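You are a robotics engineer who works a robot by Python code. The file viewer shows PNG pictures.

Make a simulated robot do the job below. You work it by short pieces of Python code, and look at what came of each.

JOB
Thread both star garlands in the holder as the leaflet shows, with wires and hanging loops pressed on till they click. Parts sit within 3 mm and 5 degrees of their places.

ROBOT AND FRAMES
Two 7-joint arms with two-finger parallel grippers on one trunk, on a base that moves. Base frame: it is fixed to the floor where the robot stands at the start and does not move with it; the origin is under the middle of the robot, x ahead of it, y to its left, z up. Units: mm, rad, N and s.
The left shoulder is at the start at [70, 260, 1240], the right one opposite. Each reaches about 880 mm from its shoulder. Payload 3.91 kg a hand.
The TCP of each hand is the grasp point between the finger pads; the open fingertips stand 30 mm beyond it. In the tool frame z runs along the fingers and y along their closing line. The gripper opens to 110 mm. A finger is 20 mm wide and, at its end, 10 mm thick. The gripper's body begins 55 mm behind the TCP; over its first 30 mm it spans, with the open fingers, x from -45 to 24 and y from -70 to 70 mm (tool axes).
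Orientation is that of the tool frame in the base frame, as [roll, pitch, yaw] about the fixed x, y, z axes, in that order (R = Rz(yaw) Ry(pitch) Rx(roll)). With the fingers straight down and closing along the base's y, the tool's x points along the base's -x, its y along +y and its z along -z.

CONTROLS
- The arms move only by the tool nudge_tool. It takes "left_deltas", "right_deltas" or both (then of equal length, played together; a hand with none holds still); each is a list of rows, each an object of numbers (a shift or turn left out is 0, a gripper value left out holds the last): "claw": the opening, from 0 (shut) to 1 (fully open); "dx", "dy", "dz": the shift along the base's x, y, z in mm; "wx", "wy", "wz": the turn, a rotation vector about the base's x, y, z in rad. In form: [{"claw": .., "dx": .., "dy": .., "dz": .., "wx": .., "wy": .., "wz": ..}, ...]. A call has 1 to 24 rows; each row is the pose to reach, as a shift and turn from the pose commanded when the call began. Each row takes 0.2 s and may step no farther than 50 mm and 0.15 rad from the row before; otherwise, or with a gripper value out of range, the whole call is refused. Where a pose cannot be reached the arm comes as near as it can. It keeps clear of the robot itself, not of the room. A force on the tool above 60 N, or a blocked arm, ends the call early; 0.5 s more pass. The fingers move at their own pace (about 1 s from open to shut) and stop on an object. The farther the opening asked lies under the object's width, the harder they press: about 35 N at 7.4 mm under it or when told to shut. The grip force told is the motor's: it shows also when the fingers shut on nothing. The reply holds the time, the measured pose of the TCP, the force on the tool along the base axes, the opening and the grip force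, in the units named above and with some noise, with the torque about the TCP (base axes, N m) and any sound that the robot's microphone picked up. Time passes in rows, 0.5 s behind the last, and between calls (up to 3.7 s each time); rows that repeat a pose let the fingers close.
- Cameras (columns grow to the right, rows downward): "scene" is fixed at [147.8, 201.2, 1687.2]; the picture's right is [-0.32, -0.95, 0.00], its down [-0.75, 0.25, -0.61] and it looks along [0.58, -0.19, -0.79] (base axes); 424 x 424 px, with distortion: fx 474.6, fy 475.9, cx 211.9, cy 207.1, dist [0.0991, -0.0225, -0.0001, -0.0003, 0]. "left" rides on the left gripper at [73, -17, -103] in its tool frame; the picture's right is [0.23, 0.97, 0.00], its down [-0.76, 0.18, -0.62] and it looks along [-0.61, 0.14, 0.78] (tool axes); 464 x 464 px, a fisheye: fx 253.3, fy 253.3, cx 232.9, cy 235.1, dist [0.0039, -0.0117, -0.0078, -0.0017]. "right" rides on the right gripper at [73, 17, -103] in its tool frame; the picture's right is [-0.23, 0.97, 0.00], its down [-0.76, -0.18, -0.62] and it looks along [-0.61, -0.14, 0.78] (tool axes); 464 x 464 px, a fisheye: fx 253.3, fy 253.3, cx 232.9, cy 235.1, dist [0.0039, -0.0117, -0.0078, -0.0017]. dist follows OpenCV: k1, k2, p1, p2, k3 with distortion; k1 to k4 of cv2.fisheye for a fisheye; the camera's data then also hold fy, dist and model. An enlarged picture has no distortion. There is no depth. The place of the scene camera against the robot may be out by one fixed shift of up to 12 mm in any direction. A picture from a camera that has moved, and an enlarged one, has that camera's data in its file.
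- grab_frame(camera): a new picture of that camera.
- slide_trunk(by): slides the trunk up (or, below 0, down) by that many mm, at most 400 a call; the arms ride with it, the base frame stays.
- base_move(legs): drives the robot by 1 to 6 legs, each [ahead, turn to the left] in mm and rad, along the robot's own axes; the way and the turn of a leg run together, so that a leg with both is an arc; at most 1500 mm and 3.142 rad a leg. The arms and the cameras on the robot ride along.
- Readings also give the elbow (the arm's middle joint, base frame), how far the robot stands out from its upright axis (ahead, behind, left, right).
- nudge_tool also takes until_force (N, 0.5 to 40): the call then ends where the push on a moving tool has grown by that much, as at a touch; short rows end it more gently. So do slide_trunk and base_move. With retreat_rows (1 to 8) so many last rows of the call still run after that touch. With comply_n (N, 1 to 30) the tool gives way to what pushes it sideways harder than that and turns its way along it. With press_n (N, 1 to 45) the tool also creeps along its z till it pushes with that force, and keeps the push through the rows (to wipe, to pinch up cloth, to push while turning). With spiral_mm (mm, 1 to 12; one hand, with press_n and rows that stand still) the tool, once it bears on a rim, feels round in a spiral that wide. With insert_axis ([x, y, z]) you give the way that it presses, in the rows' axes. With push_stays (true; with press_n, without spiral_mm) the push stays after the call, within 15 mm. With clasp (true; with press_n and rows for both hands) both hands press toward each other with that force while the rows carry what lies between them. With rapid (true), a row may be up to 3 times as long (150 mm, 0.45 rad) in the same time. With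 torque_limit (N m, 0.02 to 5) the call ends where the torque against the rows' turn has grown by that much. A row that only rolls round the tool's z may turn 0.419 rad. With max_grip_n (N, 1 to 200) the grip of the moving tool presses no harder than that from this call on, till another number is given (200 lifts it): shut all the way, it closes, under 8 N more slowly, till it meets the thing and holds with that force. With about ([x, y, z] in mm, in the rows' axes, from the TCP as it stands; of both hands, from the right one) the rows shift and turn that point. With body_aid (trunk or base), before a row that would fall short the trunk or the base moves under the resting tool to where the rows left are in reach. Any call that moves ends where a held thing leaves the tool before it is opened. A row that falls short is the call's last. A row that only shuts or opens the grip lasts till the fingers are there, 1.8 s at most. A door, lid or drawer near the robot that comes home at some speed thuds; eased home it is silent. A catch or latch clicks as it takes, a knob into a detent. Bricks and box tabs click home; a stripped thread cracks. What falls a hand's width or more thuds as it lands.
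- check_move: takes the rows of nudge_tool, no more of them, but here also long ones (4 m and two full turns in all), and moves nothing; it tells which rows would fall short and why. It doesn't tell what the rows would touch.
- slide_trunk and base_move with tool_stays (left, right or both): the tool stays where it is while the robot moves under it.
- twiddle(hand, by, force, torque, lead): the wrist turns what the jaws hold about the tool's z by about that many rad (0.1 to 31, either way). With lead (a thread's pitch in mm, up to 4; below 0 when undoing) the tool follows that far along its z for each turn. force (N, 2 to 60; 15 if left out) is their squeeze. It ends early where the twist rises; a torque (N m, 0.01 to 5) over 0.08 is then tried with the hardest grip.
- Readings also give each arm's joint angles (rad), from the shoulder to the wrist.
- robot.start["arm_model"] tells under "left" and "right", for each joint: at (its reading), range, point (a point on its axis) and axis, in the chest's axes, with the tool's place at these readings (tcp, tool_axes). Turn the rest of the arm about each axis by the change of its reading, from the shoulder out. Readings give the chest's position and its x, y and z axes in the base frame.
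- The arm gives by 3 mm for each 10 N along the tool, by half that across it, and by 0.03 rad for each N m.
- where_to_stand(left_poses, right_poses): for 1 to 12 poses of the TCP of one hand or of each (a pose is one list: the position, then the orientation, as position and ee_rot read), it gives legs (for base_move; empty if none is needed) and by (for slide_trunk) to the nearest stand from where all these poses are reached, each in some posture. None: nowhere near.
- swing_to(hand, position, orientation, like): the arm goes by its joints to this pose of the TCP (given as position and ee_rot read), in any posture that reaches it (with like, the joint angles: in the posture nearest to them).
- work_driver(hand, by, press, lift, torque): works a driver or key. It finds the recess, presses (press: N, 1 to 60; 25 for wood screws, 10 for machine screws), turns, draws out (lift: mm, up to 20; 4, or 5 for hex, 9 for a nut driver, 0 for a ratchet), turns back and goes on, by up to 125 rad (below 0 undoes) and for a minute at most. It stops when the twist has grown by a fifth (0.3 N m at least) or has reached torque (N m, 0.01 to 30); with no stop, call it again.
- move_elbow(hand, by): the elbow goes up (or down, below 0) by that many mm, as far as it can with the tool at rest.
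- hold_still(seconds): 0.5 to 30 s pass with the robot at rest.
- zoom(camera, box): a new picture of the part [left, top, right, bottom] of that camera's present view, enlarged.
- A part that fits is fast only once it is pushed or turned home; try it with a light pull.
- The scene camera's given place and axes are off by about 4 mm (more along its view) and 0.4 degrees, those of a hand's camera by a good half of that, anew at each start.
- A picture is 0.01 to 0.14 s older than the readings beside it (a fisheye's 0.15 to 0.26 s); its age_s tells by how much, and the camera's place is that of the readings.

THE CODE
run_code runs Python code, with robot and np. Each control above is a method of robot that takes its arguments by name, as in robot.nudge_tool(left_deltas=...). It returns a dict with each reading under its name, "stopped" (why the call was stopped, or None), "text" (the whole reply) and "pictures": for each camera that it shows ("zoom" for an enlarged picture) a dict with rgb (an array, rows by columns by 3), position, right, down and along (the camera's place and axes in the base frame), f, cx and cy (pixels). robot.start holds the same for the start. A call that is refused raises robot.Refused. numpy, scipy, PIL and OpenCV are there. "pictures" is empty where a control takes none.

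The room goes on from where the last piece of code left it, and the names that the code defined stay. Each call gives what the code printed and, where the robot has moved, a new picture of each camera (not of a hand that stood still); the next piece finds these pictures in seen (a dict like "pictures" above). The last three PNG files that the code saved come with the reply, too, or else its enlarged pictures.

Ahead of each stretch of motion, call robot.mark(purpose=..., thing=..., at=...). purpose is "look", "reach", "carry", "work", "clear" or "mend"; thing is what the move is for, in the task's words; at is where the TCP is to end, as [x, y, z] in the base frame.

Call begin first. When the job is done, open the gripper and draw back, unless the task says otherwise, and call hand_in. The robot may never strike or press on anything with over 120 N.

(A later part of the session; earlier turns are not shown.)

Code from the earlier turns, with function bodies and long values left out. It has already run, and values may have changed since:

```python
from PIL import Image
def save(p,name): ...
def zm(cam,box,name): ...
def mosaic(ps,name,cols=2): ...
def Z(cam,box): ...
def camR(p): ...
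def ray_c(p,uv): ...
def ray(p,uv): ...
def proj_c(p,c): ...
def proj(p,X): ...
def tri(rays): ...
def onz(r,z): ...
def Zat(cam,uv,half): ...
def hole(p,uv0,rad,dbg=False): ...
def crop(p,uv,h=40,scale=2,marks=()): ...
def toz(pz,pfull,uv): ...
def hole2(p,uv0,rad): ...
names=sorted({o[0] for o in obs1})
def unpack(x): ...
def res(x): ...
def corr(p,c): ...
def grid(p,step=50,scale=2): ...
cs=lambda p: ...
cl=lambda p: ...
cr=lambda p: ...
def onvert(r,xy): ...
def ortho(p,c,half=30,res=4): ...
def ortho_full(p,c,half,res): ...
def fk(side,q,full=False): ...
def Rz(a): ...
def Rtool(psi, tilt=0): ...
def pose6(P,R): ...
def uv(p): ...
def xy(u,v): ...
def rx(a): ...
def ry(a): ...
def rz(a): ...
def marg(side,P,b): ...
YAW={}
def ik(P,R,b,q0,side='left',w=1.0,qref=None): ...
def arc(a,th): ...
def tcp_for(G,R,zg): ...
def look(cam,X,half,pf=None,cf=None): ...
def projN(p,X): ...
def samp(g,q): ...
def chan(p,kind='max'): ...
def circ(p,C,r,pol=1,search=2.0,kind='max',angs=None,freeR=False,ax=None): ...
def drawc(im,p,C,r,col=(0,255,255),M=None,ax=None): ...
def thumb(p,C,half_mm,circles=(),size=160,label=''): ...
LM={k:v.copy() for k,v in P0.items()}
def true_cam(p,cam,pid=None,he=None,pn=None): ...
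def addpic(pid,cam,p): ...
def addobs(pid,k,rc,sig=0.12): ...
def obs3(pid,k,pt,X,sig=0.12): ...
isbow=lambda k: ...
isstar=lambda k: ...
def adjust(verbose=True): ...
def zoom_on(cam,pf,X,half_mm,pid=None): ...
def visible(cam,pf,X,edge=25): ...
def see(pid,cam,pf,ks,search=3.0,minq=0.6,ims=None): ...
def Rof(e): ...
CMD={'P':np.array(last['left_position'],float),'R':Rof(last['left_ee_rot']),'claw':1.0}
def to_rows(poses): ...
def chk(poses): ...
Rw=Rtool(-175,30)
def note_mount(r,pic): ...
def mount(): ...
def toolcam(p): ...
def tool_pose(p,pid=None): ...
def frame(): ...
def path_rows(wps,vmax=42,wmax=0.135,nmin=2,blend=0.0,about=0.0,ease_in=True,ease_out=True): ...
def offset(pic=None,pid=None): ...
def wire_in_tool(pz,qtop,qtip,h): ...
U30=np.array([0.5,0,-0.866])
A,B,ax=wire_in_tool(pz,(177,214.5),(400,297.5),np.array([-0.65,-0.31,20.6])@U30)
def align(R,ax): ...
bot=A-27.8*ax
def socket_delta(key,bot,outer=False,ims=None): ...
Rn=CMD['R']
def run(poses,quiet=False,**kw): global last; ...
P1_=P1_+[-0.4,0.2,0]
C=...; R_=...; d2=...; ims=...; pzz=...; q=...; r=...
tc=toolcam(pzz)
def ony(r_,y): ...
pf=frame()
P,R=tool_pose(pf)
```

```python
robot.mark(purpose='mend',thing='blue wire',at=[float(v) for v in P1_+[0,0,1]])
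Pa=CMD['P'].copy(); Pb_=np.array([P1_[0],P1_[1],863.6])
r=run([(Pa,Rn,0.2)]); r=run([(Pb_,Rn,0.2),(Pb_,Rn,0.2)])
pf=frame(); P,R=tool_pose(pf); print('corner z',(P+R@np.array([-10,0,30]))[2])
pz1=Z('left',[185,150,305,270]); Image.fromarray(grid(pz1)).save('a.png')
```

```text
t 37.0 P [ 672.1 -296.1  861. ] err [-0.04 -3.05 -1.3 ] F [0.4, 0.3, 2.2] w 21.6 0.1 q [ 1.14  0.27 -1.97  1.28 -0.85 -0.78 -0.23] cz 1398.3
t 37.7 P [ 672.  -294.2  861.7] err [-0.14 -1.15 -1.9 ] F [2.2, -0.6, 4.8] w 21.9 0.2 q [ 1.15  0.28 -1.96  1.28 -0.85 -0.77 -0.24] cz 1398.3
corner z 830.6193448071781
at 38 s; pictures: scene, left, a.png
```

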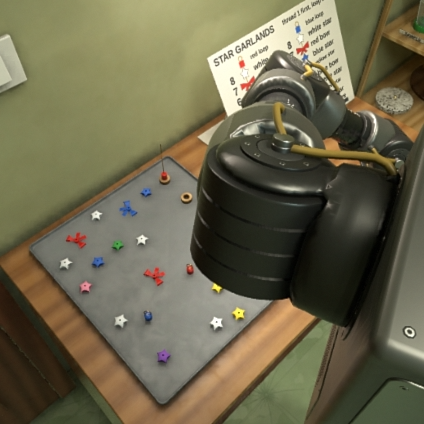

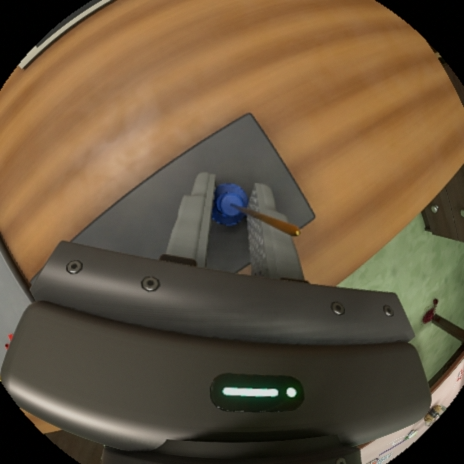

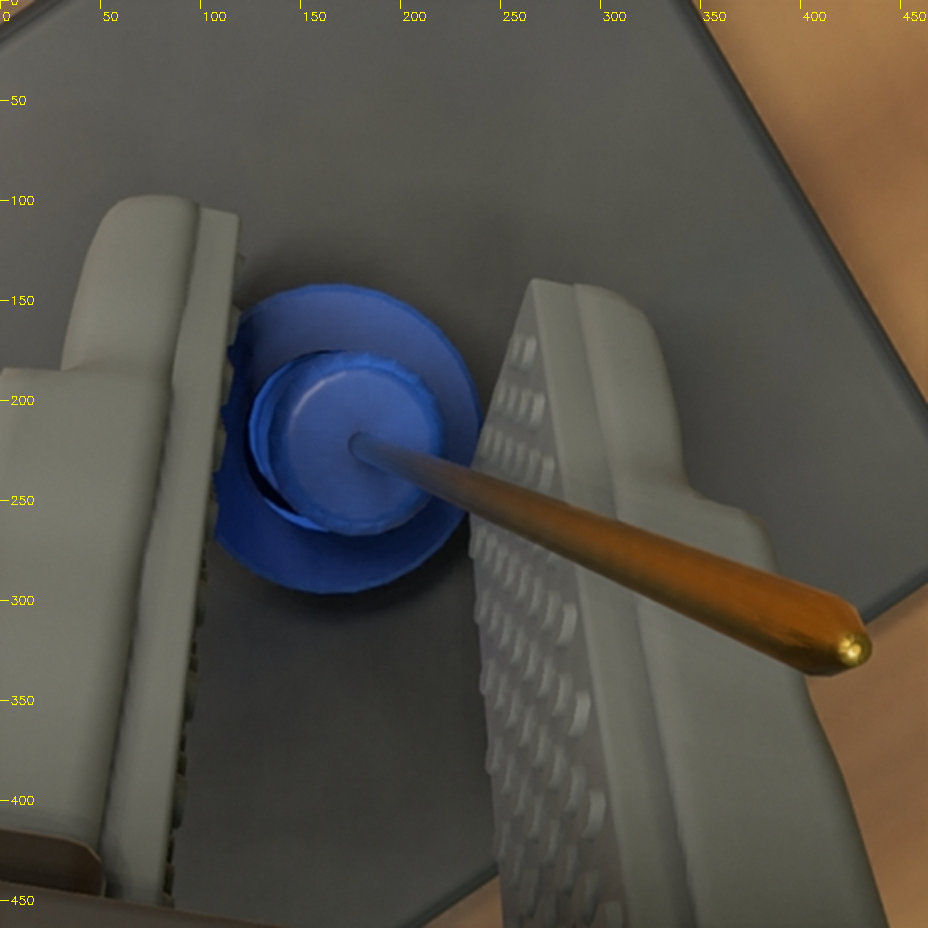

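```python
Pb_=CMD['P']+[0,0,3.6]
r=run([(Pb_-[0,0,0.3],Rn,0.2),(Pb_,Rn,0.2),(Pb_,Rn,0.2)])
pf=frame(); P,R=tool_pose(pf); print('corner z',(P+R@np.array([-10,0,30]))[2],P-CMD['P'])
pz1=Z('left',[185,150,305,270]); Image.fromarray(grid(pz1)).save('a.png')
C,R_,q=circ(true_cam(pz1,'left'),LM['HB']-[0,0,0.5],13,-1,3,kind='sat',freeR=True); print(C,R_,q,R.T@(C-P))
```

```text
t 38.5 P [ 671.7 -292.9  862.6] err [-0.44  0.15 -4.6 ] F [0.1, 0.2, 0.2] w 21.5 0.0 q [ 1.15  0.28 -1.96  1.29 -0.86 -0.77 -0.23] cz 1398.2
corner z 831.4361104465714 [-0.87  0.48 -4.75]
[ 679.6  -296.53  830.46] 12.964026752085616 0.625 [-7.86  0.87 32.34]
at 38 s; pictures: scene, a.png
```

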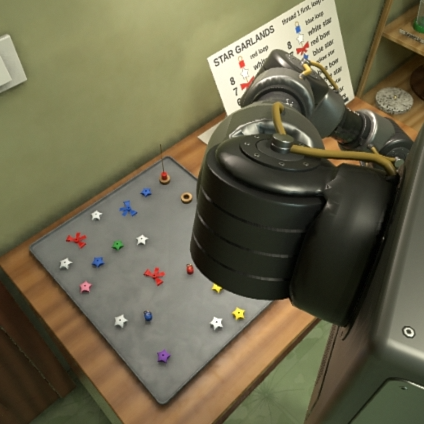

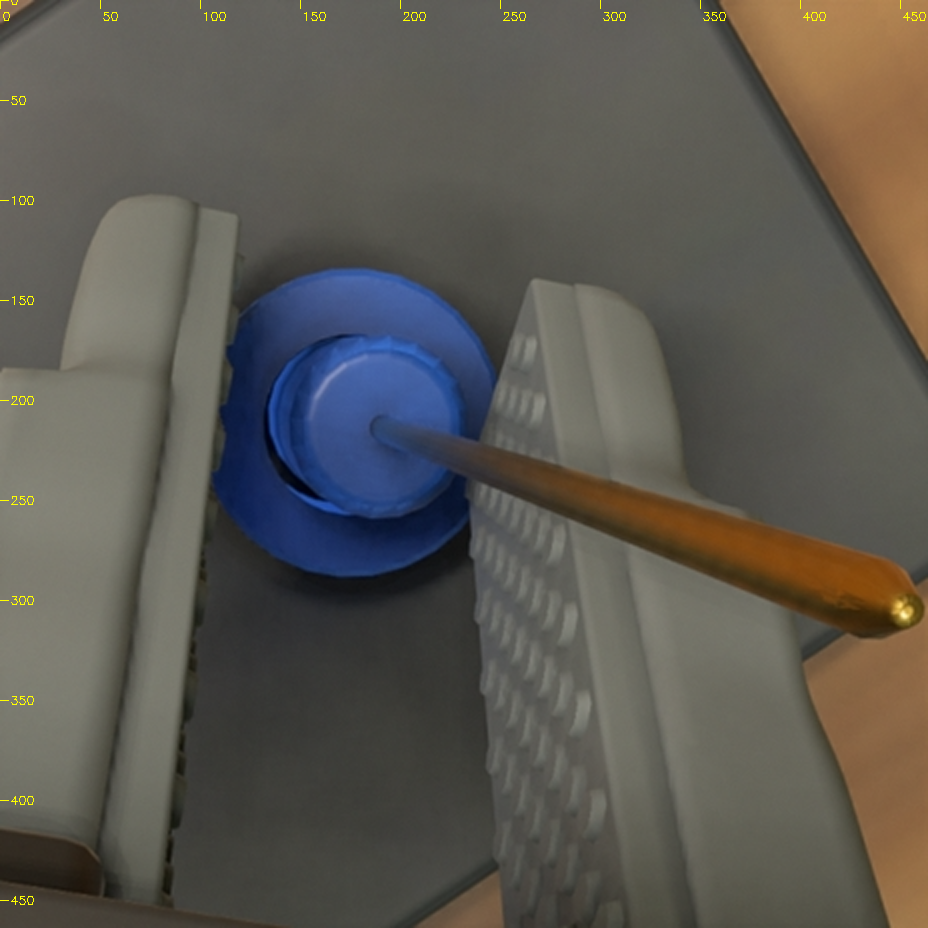

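```python
CMD['P']=CMD['P']+[0,0,-3.7]
Pb_=CMD['P']+[0,0,2.4]+R@np.array([0,0.6,0])
r=run([(Pb_,Rn,0.17),(Pb_,Rn,0.0),(Pb_,Rn,0.0),(Pb_,Rn,0.0),(Pb_,Rn,0.0)])
pz1=Z('left',[185,150,305,270]); Image.fromarray(grid(pz1)).save('a.png')
r=run([(Pb_+[0,0,z],Rn,0) for z in np.arange(0.5,4.1,0.5)],until_force=2)
pz2=Z('left',[185,150,305,270]); Image.fromarray(grid(pz2)).save('b.png')
```

```text
t 39.7 P [ 670.4 -293.3  862.9] err [-1.53  0.31 -3.  ] F [-2.5, -0.1, -0.3] w 12.6 35.0 q [ 1.15  0.28 -1.95  1.29 -0.87 -0.76 -0.23] cz 1398.2
    ['heard: snap']
t 40.8 P [ 670.4 -293.5  862.9] err [-1.53  0.11 -7.  ] F [-1.3, 1.2, 0.0] w 12.6 35.0 q [ 1.15  0.28 -1.95  1.29 -0.88 -0.76 -0.23] cz 1398.3
    ["stopped in row 3 (left hand): the force on the tool changed by as much as was asked; the commanded pose now lies on the row's line, as far along as the tool got"]
at 41 s; pictures: scene, left, a.png, b.png
```

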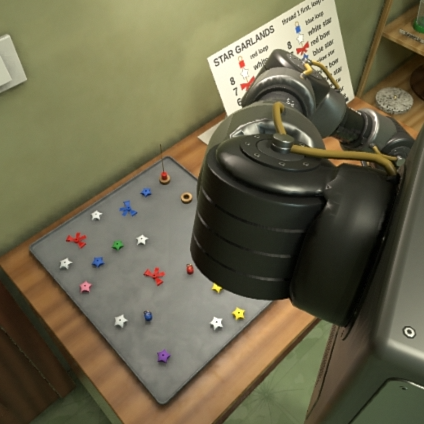

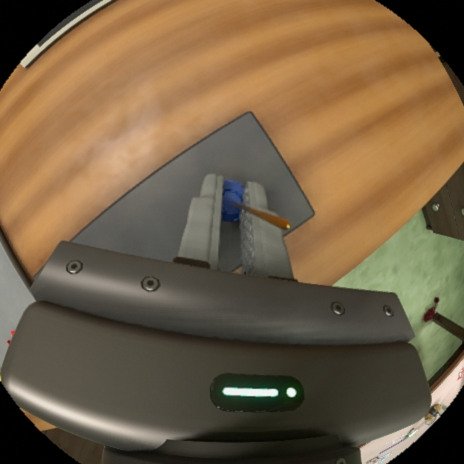

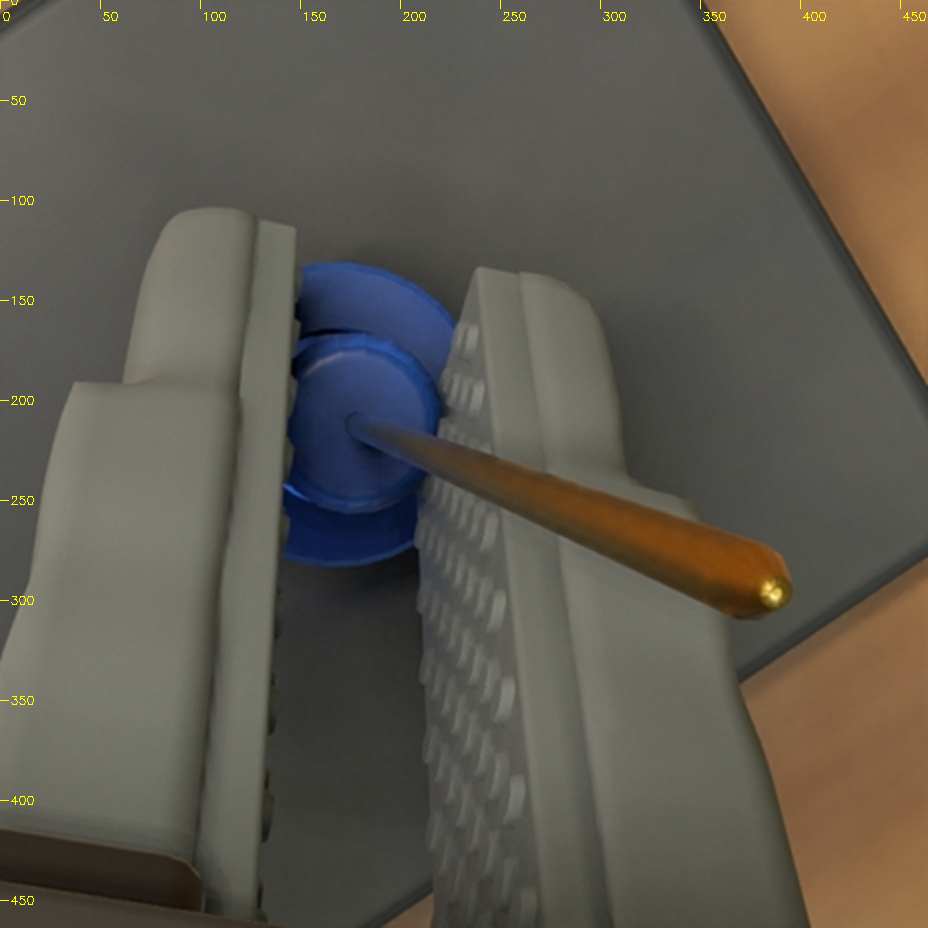

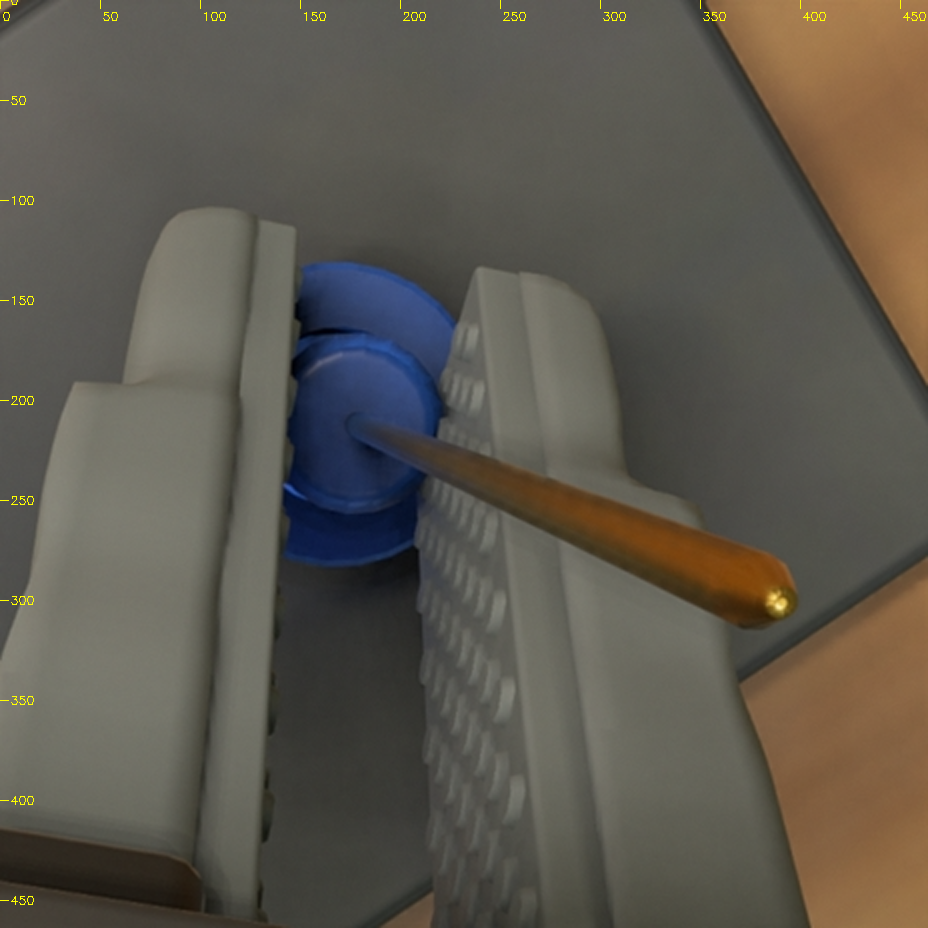

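```python
pf=frame(); P,R=tool_pose(pf); print(P-CMD['P'])
robot.mark(purpose='clear',thing='blue wire',at=[float(v) for v in CMD['P']-Rn[:,2]*90])
Pa=CMD['P'].copy()
r=run([(Pa,Rn,0.28)])
Pg=LM['RW']-Rw@np.array([-0.6,0,20.4])
robot.mark(purpose='reach',thing='red wire',at=[float(v) for v in Pg])
ps=path_rows([(Pa-Rn[:,2]*25,Rn,0.28,22),(Pa-Rn[:,2]*120,Rn,0.28),(Pg-Rw[:,2]*120+[0,0,10],Rw,0.28),(Pg-Rw[:,2]*35,Rw,0.28),(Pg-Rw[:,2]*12,Rw,0.28,20)],blend=0.7); chk(ps); r=run(ps)
S5=frame(); note_mount(r,S5); print(offset(S5))
pz=Z('left',[185,130,305,250]); Image.fromarray(grid(pz)).save('a.png'); print(projN(true_cam(pz,'left'),LM['RW']),projN(true_cam(pz,'left'),LM['RT']))
SR=robot.grab_frame(camera='right')['pictures']['right']; pr_=zoom_on('right',SR,LM['HB']+[0,0,55],75); Image.fromarray(grid(pr_)).save('b.png')
```

```text
[-0.39 -0.58  1.78]
t 41.8 P [ 671.2 -295.9  863. ] err [-0.73 -2.29  0.1 ] F [0.2, 0.3, 0.3] w 30.7 0.1 q [ 1.15  0.28 -1.95  1.29 -0.87 -0.77 -0.23] cz 1398.2
19 every row is in reach
t 46.0 P [885.5  79.7 863.3] err [-1.22  0.25  1.14] F [0.6, 0.5, -0.3] w 30.7 0.1 q [ 1.11  1.02 -2.06  1.3  -0.43 -0.5  -0.48] cz 1397.9
(array([-0.83,  1.58,  0.99]), array([ 0.  ,  0.  , -0.01]))
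[190.16 252.55] [385.97 235.78]
at 46 s; pictures: scene, left, a.png, b.png
```

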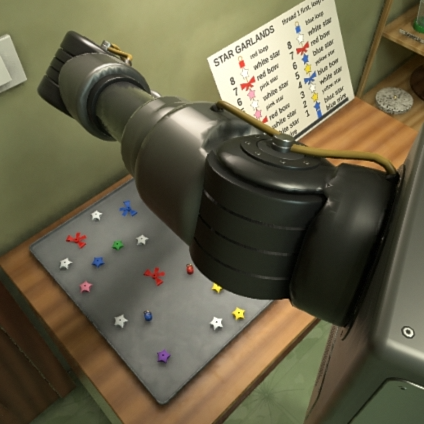

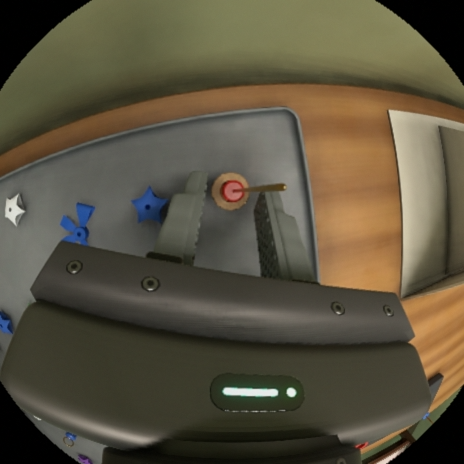

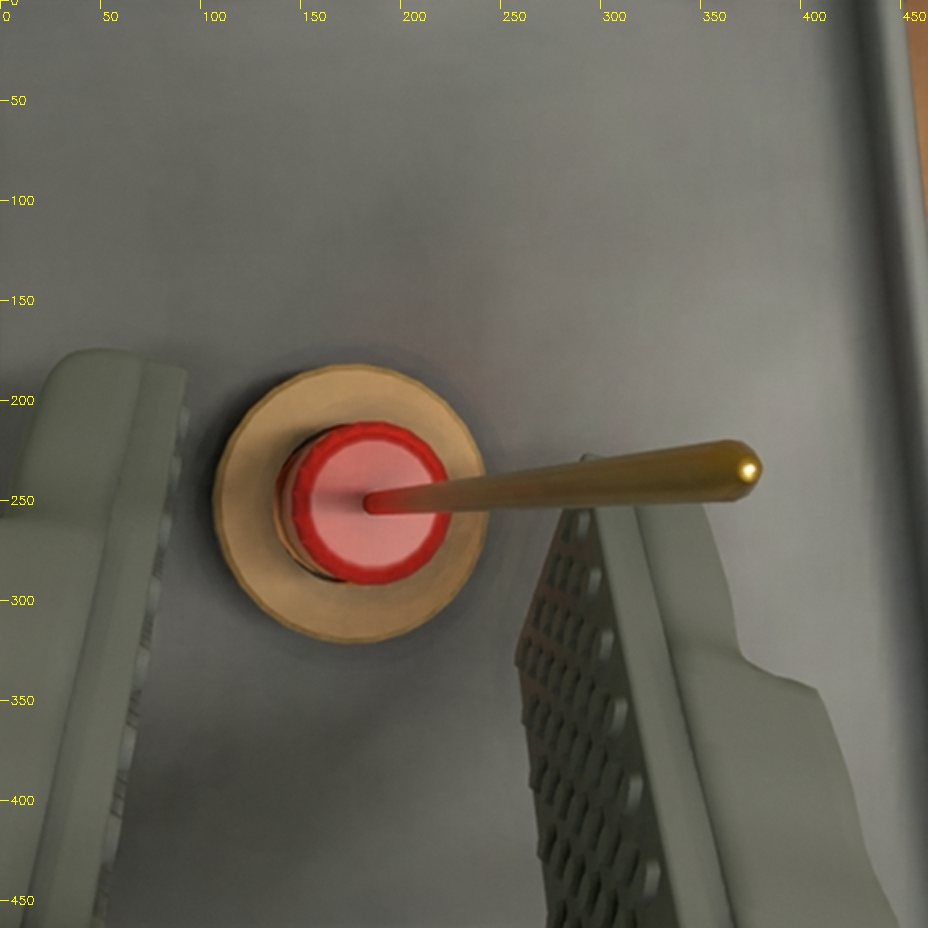

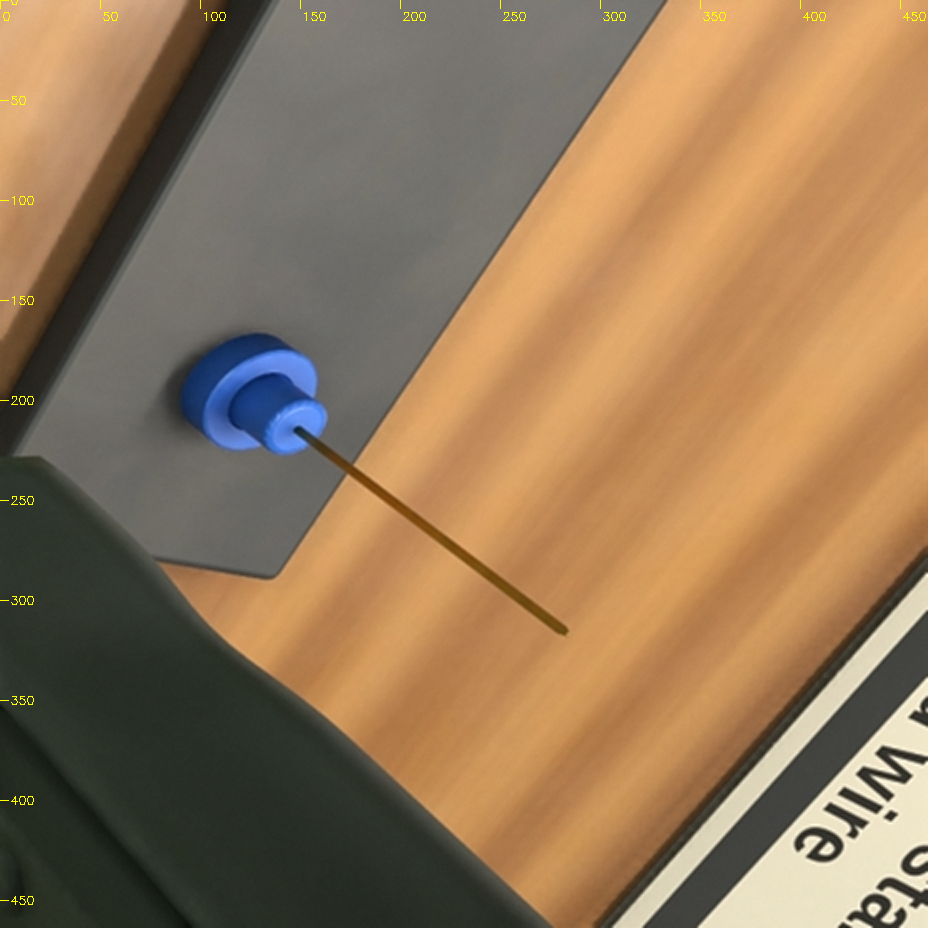

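```python
Cs,_,q=circ(pr_,LM['HB']-[0,0,0.5],13,-1,3,kind='blue',angs=np.arange(-130,-60,2.)); c0=onz(ray(pr_,(130,199.5)),LM['HB'][2]); print(c0,'plug top',onvert(ray(pr_,(148,214)),c0[:2]),'tip',onvert(ray(pr_,(283,316)),c0[:2]))
addpic('left5','left',S5); addobs('left5','RW',ray_c(pz,(185.7,251.5)),0.06); addobs('left5','RT',ray_c(pz,(374.5,234.5)),0.06)
adjust(False); see('left5','left',S5,['B2','BB','W6'],3); adjust()
P,R=tool_pose(S5,'left5'); print('plug top in tool',R.T@(LM['RW']-P))
Pg=LM['RW']-R@np.array([-0.6,0,20.4]); Pc=CMD['P']+(Pg-P); print(Pg-P)
ps=path_rows([(Pc,CMD['R'],0.25)],vmax=8); r=run(ps)
pz=Z('left',[185,150,305,270]); Image.fromarray(grid(pz)).save('a.png'); print(projN(toolcam(pz),[-0.6,0,20.4]),projN(toolcam(pz),np.array([-0.6,0,20.4])+99.75*U30))
```

```text
[ 678.33 -295.5   830.96] plug top (np.float64(847.4094840367447), np.float64(0.28090877835996547)) tip (np.float64(946.7843955714604), np.float64(0.1734476809343396))
left1 noise [-0.25 -0.23 -0.23  0.68 -0.33 -0.43] res {'RT': 0.26} 12
right1 noise [-0.06 -0.12  0.79 -0.04 -0.56  0.08] res {} 3
left2 noise [-1.09 -0.23 -0.28 -0.13 -0.1  -0.61] res {} 6
left3 noise [ 0.41  0.54  0.23  0.11 -0.02  2.9 ] res {} 4
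left4 noise [ 0.24 -0.02  0.02 -0.01 -0.12  0.01] res {} 1
left5 noise [-0.09 -0.44  0.25 -0.27  0.28  0.87] res {} 4
hand-eye [-0.37  0.37  2.63 -0.89  1.19  2.26] [ 1.8   2.58  0.26 -1.23  3.23 -0.69]
plug top in tool [-0.67  0.85 33.99]
[  6.77  -0.29 -11.81]
t 46.8 P [892.9  78.7 851.1] err [-0.6  -0.47  0.75] F [0.6, 0.4, 0.9] w 27.5 0.0 q [ 1.08  0.99 -2.05  1.23 -0.41 -0.46 -0.49] cz 1397.5
[180.84 211.71] [412.21 276.64]
at 47 s; pictures: scene, left, a.png
```

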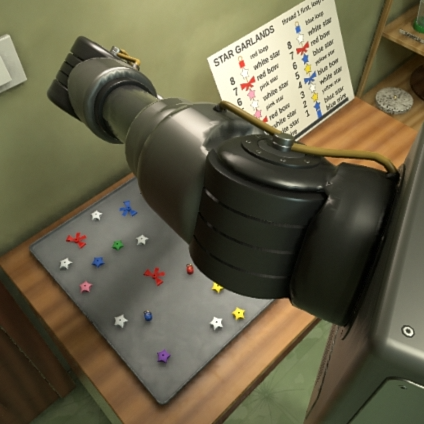

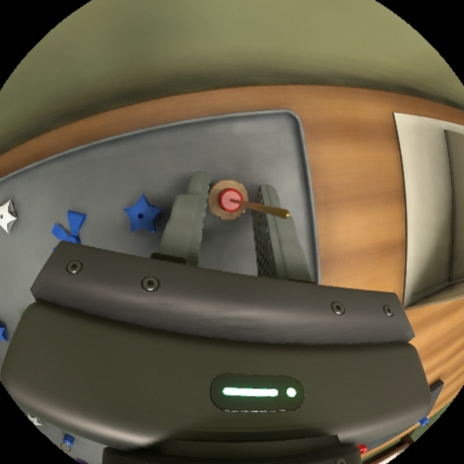

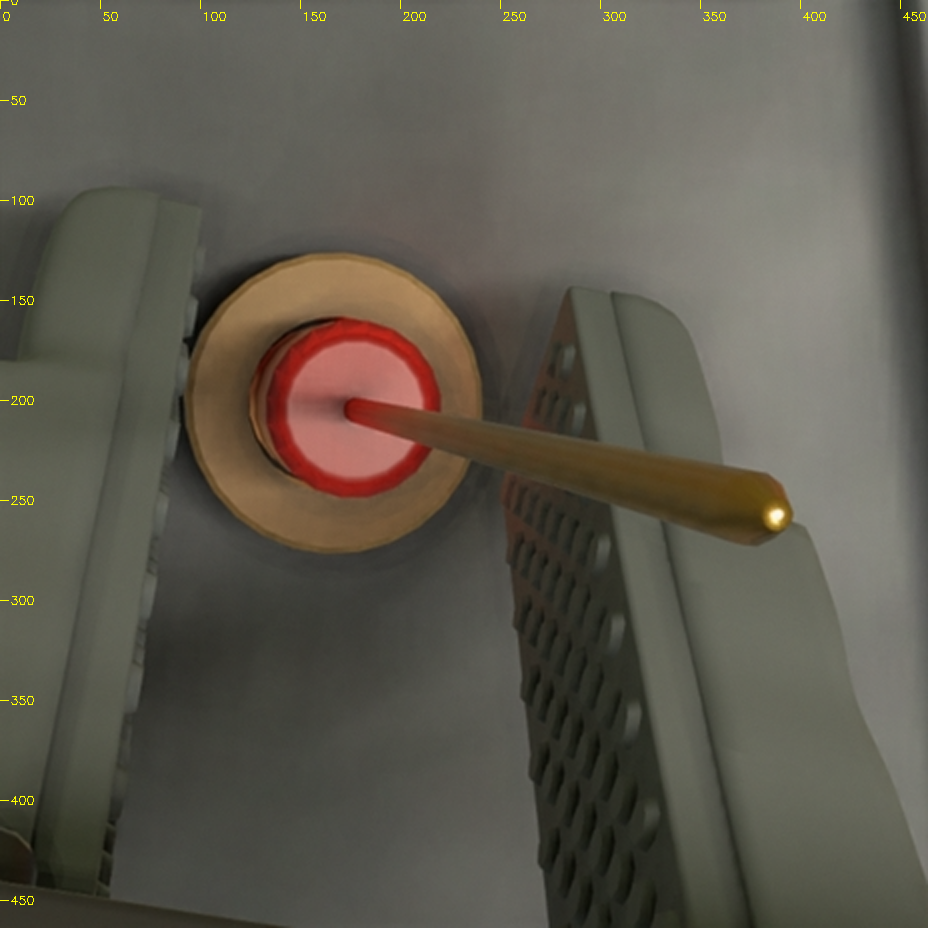

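```python
P,R=tool_pose(frame()); hU=(R.T@(LM['RW']-P))@U30; print(hU)
robot.mark(purpose='carry',thing='red wire',at=[float(v) for v in tcp_for(LM['HR']+[0,0,16],Rtool(-200,30),20.4)])
r=run([(CMD['P'],CMD['R'],0.0)])
Rs_=Rtool(-200,30); bot=np.array([-0.3,-0.3,20.6])-28*U30
Hd=Rs_@np.array([0.866,0,0.5]); Hd[2]=0
Pl=LM['HR']-Rs_@bot+[0,0,14]-Hd*20
ps=path_rows([(CMD['P']+[0,0,20],CMD['R'],0,10),(CMD['P']+[-30,-25,55],CMD['R'],0),(Pl+[5,40,20],Rs_,0),(Pl,Rs_,0,25)],blend=0.6); chk(ps); r=run(ps)
S6=frame(); note_mount(r,S6); ims=[]; see('left6','left',S6,['HR'],4,0.4,ims=ims); mosaic(ims,'b.png',1)
pz=Z('left',[185,130,305,250]); Image.fromarray(grid(pz)).save('a.png')
```

```text
-18.33938893627649
t 47.6 P [892.8  78.7 851. ] err [-0.7  -0.47  0.65] F [0.3, -0.1, -0.5] w 12.6 35.5 q [ 1.08  0.99 -2.05  1.23 -0.41 -0.46 -0.49] cz 1397.5
15 every row is in reach
t 50.9 P [ 598.3 -178.7  889.9] err [-2.86 -1.66 -0.78] F [-0.5, 1.0, -0.3] w 12.6 35.2 q [ 1.09  0.45 -1.93  1.82 -1.24 -1.07  0.24] cz 1397.4
at 51 s; pictures: scene, left, b.png, a.png
```

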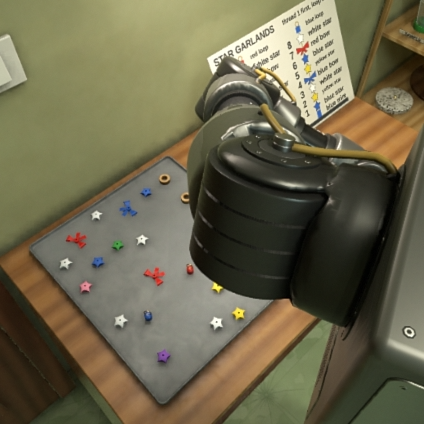

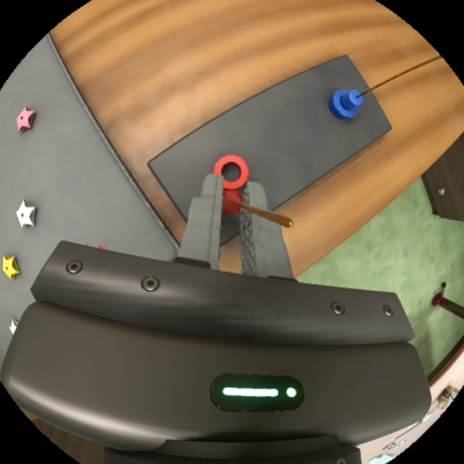

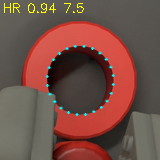

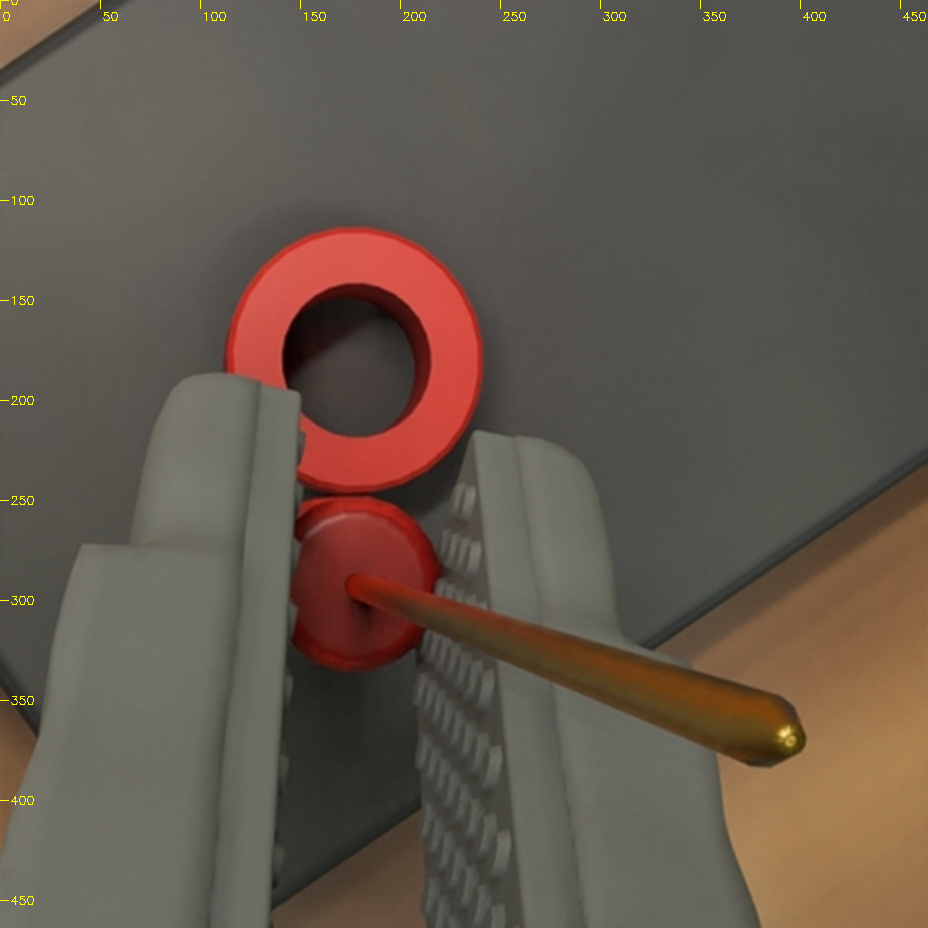

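```python
A,B,ax=wire_in_tool(pz,(177.5,292),(395,369.5),hU); print(A,B,ax*1000); bot=A-28*ax
see('left6','left',S6,['P1','W2','Y2'],3)
pbz=Z('left',[320,45,450,175]); Image.fromarray(grid(pbz)).save('b.png')
ims=[]; d,R,C,R_,q=socket_delta('HR',bot,ims=ims); print(d,C,R_,q,'axis',R@ax*1000)
Rfix=align(R,ax)@R.T
Rn=Rfix@CMD['R']; Pn=CMD['P']+d+[-1.0,-0.5,3.5]+(R@bot-Rfix@R@bot)
r=run(path_rows([(Pn+[0,0,6]-d*[0.15,0.15,0],Rn,0),(Pn,Rn,0,5)],vmax=11,blend=0.5))
d,R,C,R_,q=socket_delta('HR',bot,True,ims); print(d,C,R_,q,'axis',R@ax*1000); mosaic(ims,'a.png')
```

```text
[-0.91 -0.44 20.65] [ 48.38  -0.29 -66.07] [ 494.07    1.52 -869.42]
[ 19.8   -7.88 -13.51] [ 628.48 -188.64  830.69] 7.51332961211825 0.9444444444444444 axis [ -4.68   6.76 999.97]
t 52.4 P [ 620.5 -185.6  880. ] err [ 0.33  0.13 -0.73] F [-0.2, -0.1, 0.1] w 12.6 34.9 q [ 1.1   0.48 -1.95  1.76 -1.07 -1.03  0.05] cz 1397.4
[ 0.89  0.46 -4.84] [ 630.3  -185.37  830.69] 13 0.8833333333333333 axis [   1.44   -1.51 1000.  ]
at 52 s; pictures: scene, left, b.png, a.png
```

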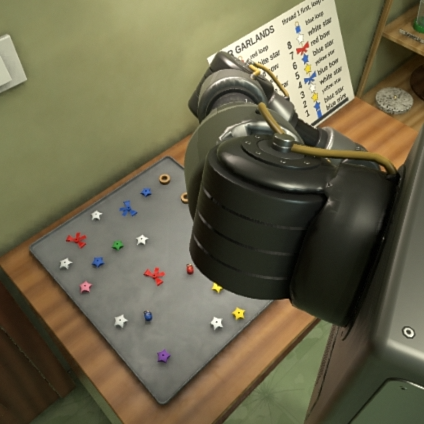

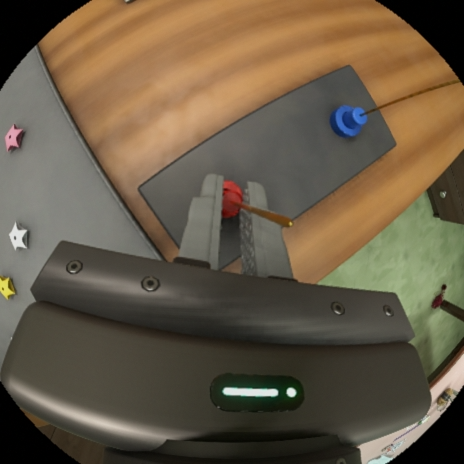

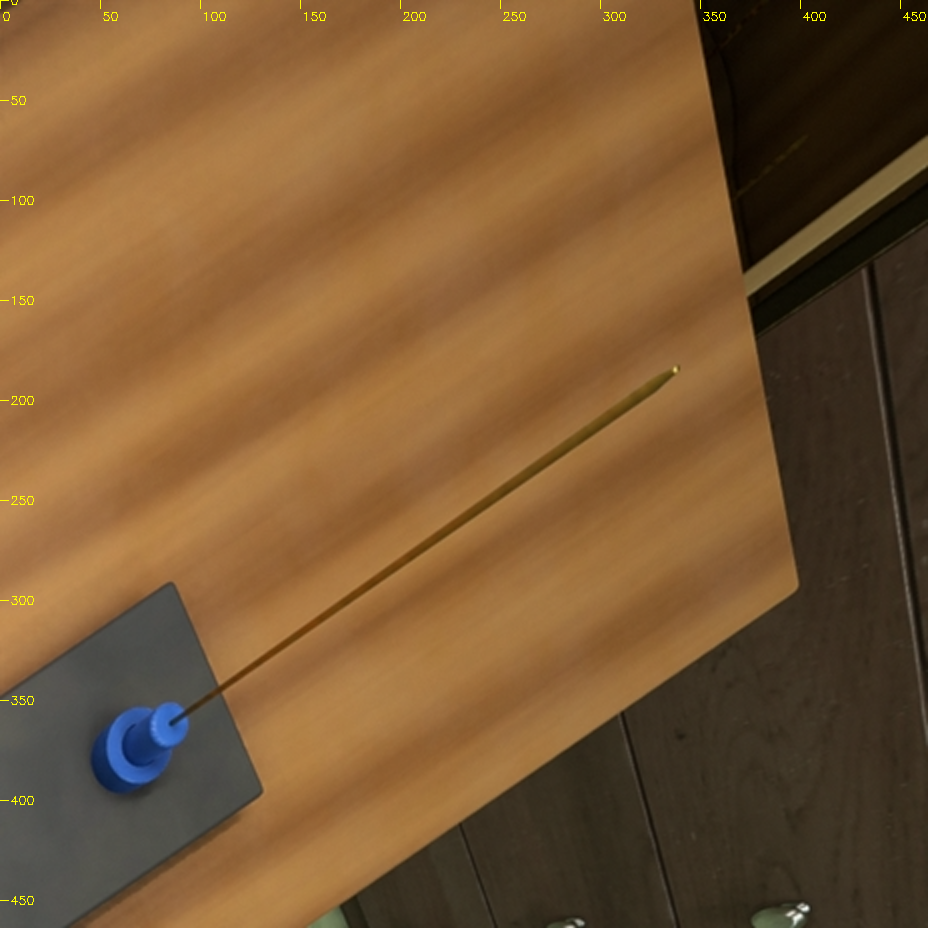

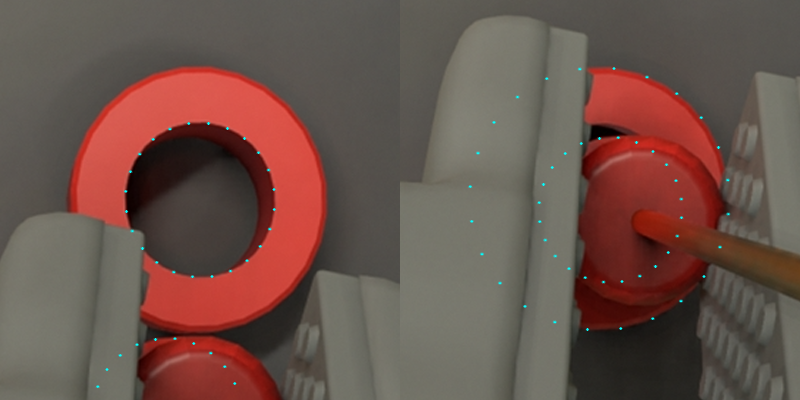

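```python
LM['BP']=np.array([*LM['HB'][:2],847.0]); LM['BTs']=np.array([*LM['HB'][:2],946.7])
addobs('left6','BP',ray_c(pbz,(85,362)),0.15); addobs('left6','BTs',ray_c(pbz,(338.5,184)),0.15)
addpic('right2','right',SR); addobs('right2','HB',ray_c(pr_,(130,199.5)),0.2); addobs('right2','BP',ray_c(pr_,(148,214)),0.2); addobs('right2','BTs',ray_c(pr_,(283,316)),0.2)
robot.mark(purpose='work',thing='red wire',at=[float(v) for v in CMD['P']+[d[0],d[1],d[2]-12]])
P0_=CMD['P']+[d[0],d[1],0]; Rn=CMD['R']
r=run([(P0_+[0,0,-z],Rn,0) for z in (1,3,5,7.5,10,12.5,14.5,16,17.3,18.6,19.8,21,22.2,23.4,24.6,25.8)],until_force=14)
ims=[]; d2,R,C,R_,q=socket_delta('HR',bot,True,ims); print(d2,C,R_,q,'axis',R@ax*1000)
pz=Z('left',[185,130,305,250]); Image.fromarray(grid(pz)).save('a.png')
```

```text
t 55.8 P [ 620.  -185.5  865.5] err [-1.06 -0.23 10.57] F [-0.8, 1.2, 2.0] w 12.6 35.0 q [ 1.09  0.46 -1.98  1.71 -0.98 -1.02 -0.01] cz 1399.6
    ['heard: snap', "stopped in row 14 (left hand): the force on the tool changed by as much as was asked; the commanded pose now lies on the row's line, as far along as the tool got"]
[-0.21 -0.23 10.84] [ 629.72 -186.86  830.69] 13 0.8833333333333333 axis [ -1.11  -5.46 999.98]
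at 56 s; pictures: scene, left, a.png
```

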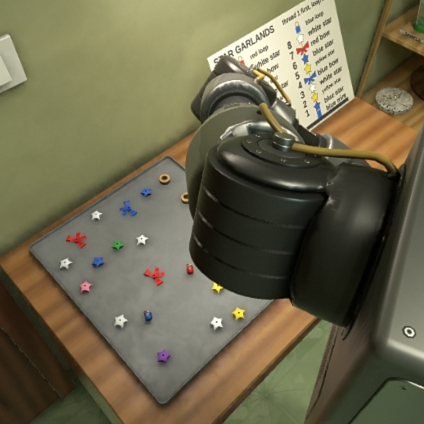

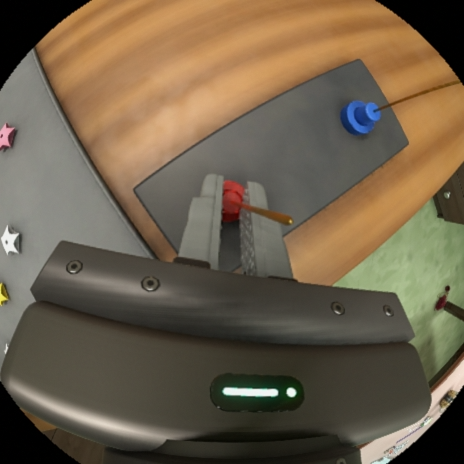

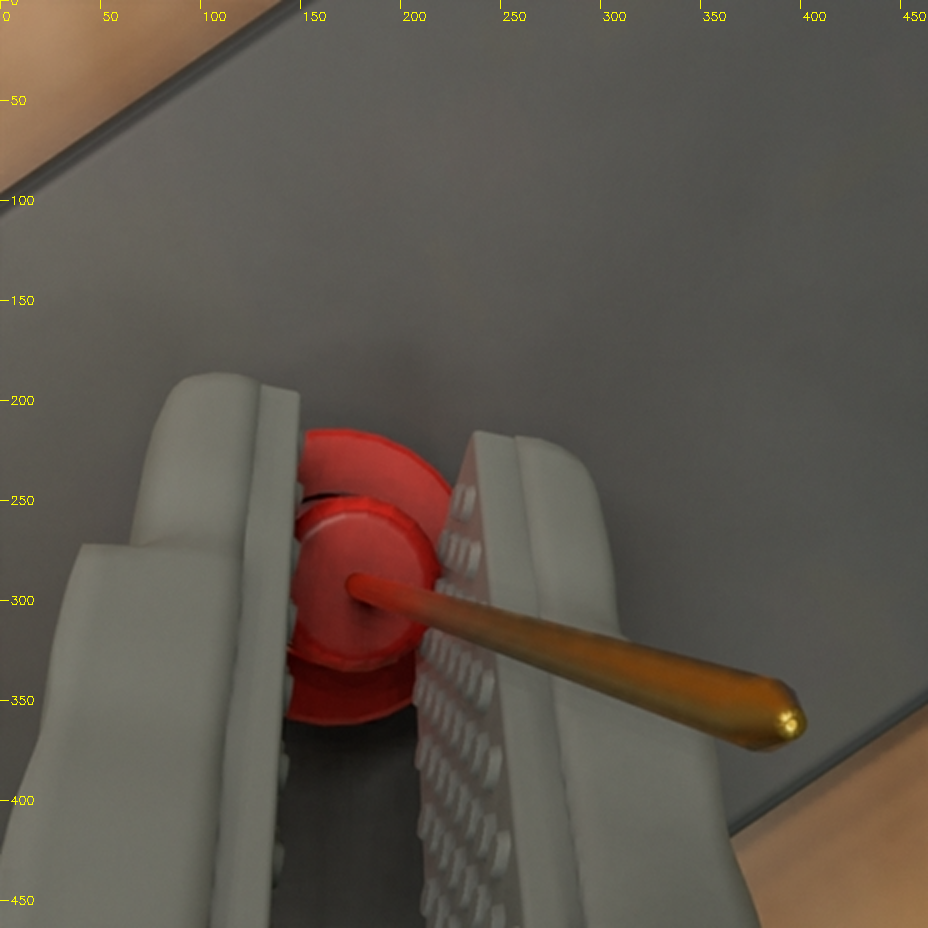

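```python
Pb_=CMD['P'].copy()
r=run([(Pb_+[0,0,z],Rn,0) for z in np.arange(0.5,4.6,0.45)],until_force=3.3)
pz2=Z('left',[185,130,305,250]); print(np.abs(pz2['rgb'].astype(int)-pz['rgb']).mean()); Image.fromarray(grid(pz2)).save('a.png')
```

```text
t 57.6 P [ 620.1 -185.4  865.5] err [-0.96 -0.13 -4.55] F [-0.8, 0.8, -3.6] w 12.5 35.1 q [ 1.09  0.47 -1.98  1.71 -0.98 -1.02 -0.01] cz 1398.8
    ["stopped in row 7 (left hand): the force on the tool changed by as much as was asked; the commanded pose now lies on the row's line, as far along as the tool got"]
2.356876114744352
at 58 s; pictures: scene, a.png
```

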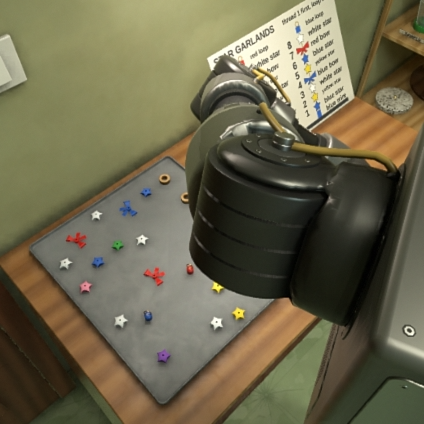

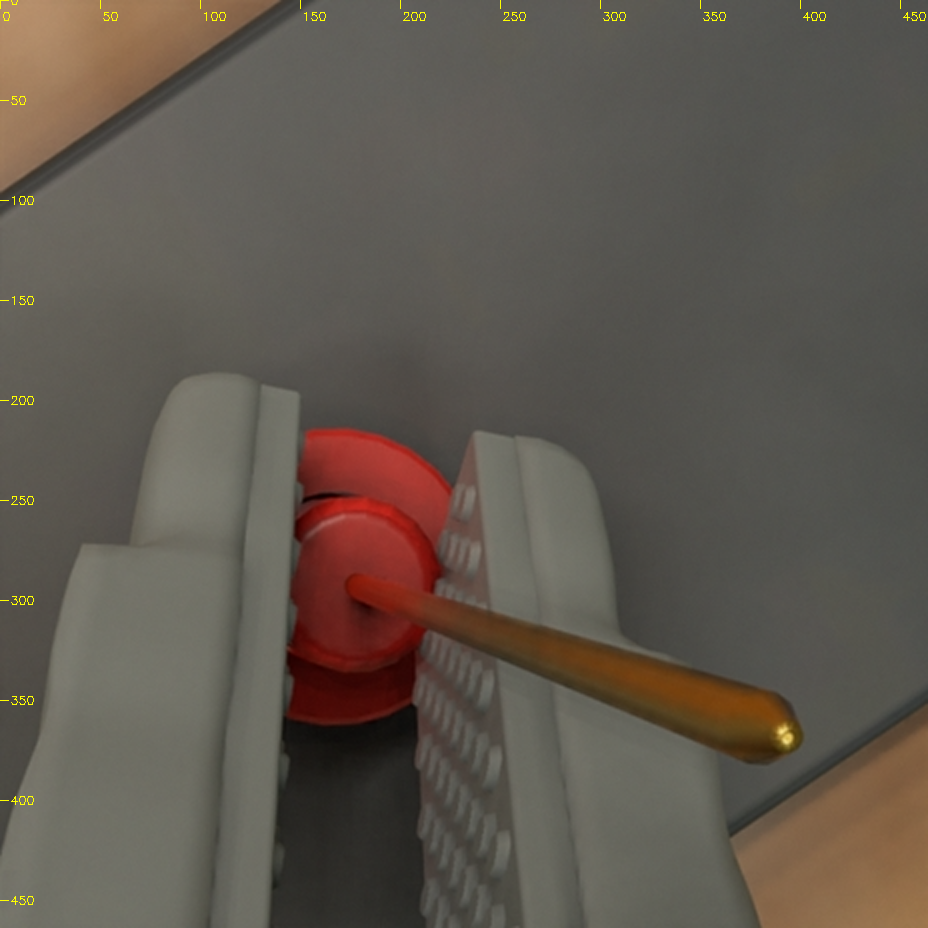

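```python
robot.mark(purpose='clear',thing='red wire',at=[float(v) for v in CMD['P']-Rn[:,2]*100])
Pa=CMD['P'].copy()
r=run([(Pa,Rn,0.28)])
adjust(False)
ONTRAY=set(names)
def ztray(): return np.mean([LM[k][2] for k in names if isstar(k)])-12
def star_psi(k,want):
    base=YAW[k]-90; return base+36*round((want-base)/36)
def grip_centre(k,psi):
    Y=np.array([np.cos(np.radians(psi+90)),np.sin(np.radians(psi+90)),0])
    if isstar(k):
        s=1 if round((psi+90-YAW[k])/36)%2==0 else -1
        return LM[k]+Y*s*1.43
    return LM[k].copy()
def pick_tcp(k,psi,h,tilt=0):
    R=Rtool(psi,tilt); G=grip_centre(k,psi); G[2]=ztray()+h+10*abs(np.sin(np.radians(tilt))); return G-R[:,2]*30,R
psi=star_psi('B1',-130); Pg,Rg=pick_tcp('B1',psi,1.5); print(psi,Pg,ztray())
robot.mark(purpose='reach',thing='blue star',at=[float(v) for v in Pg])
ps=path_rows([(Pa-Rn[:,2]*25,Rn,0.28,22),(Pa-Rn[:,2]*105,Rn,0.33),(Pg+[-25,-90,110],Rtool(psi-8,3),0.38),(Pg+[0,0,50],Rg,0.38),(Pg+[0,0,18],Rg,0.38,22)],blend=0.8); chk(ps); r=run(ps)
S7=frame(); note_mount(r,S7); ims=[]; see('left7','left',S7,sorted(ONTRAY),4,ims=ims); adjust(); mosaic(ims,'b.png',6)
pz=Z('left',[170,120,310,260]); Image.fromarray(grid(pz)).save('a.png')
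SR=robot.grab_frame(camera='right')['pictures']['right']; pr_=zoom_on('right',SR,(LM['HB']+LM['HR'])/2+[0,0,55],110); Image.fromarray(grid(pr_)).save('c.png')
```

```text
t 58.1 P [ 620.5 -185.7  865.7] err [-0.56 -0.43  0.2 ] F [-0.3, 0.9, 0.2] w 30.6 0.0 q [ 1.09  0.47 -1.98  1.71 -0.98 -1.02 -0.01] cz 1398.9
-139.26124843552356 [725.13 273.57 836.94] 805.437110140626
19 every row is in reach
t 62.2 P [724.1 274.8 853.7] err [-1.03  1.23 -1.24] F [0.3, 0.0, 0.7] w 41.3 0.0 q [ 1.    1.39 -2.16  1.48 -0.41 -0.01 -0.01] cz 1398.7
left3 noise [ 0.45  0.45 -0.04 -0.07 -0.12  2.86] res {} 4
left4 noise [ 0.   -0.16  0.02 -0.08 -0.   -0.01] res {} 1
left5 noise [ 0.03 -0.52 -0.01 -0.47  0.18  0.94] res {} 4
left6 noise [ 0.54  1.45  0.7   0.97 -0.63  0.57] res {} 5
right2 noise [ 0.19 -0.12  0.49 -0.14 -0.47 -0.17] res {'BP': 0.22} 3
left7 noise [-0.01 -0.44  0.21 -0.47  0.21 -0.66] res {} 7
hand-eye [-0.37  0.01  3.3  -1.03  0.6   2.54] [ 1.82  2.51  0.22 -1.48  2.87 -0.51]
at 62 s; pictures: scene, left, b.png, a.png, c.png
```

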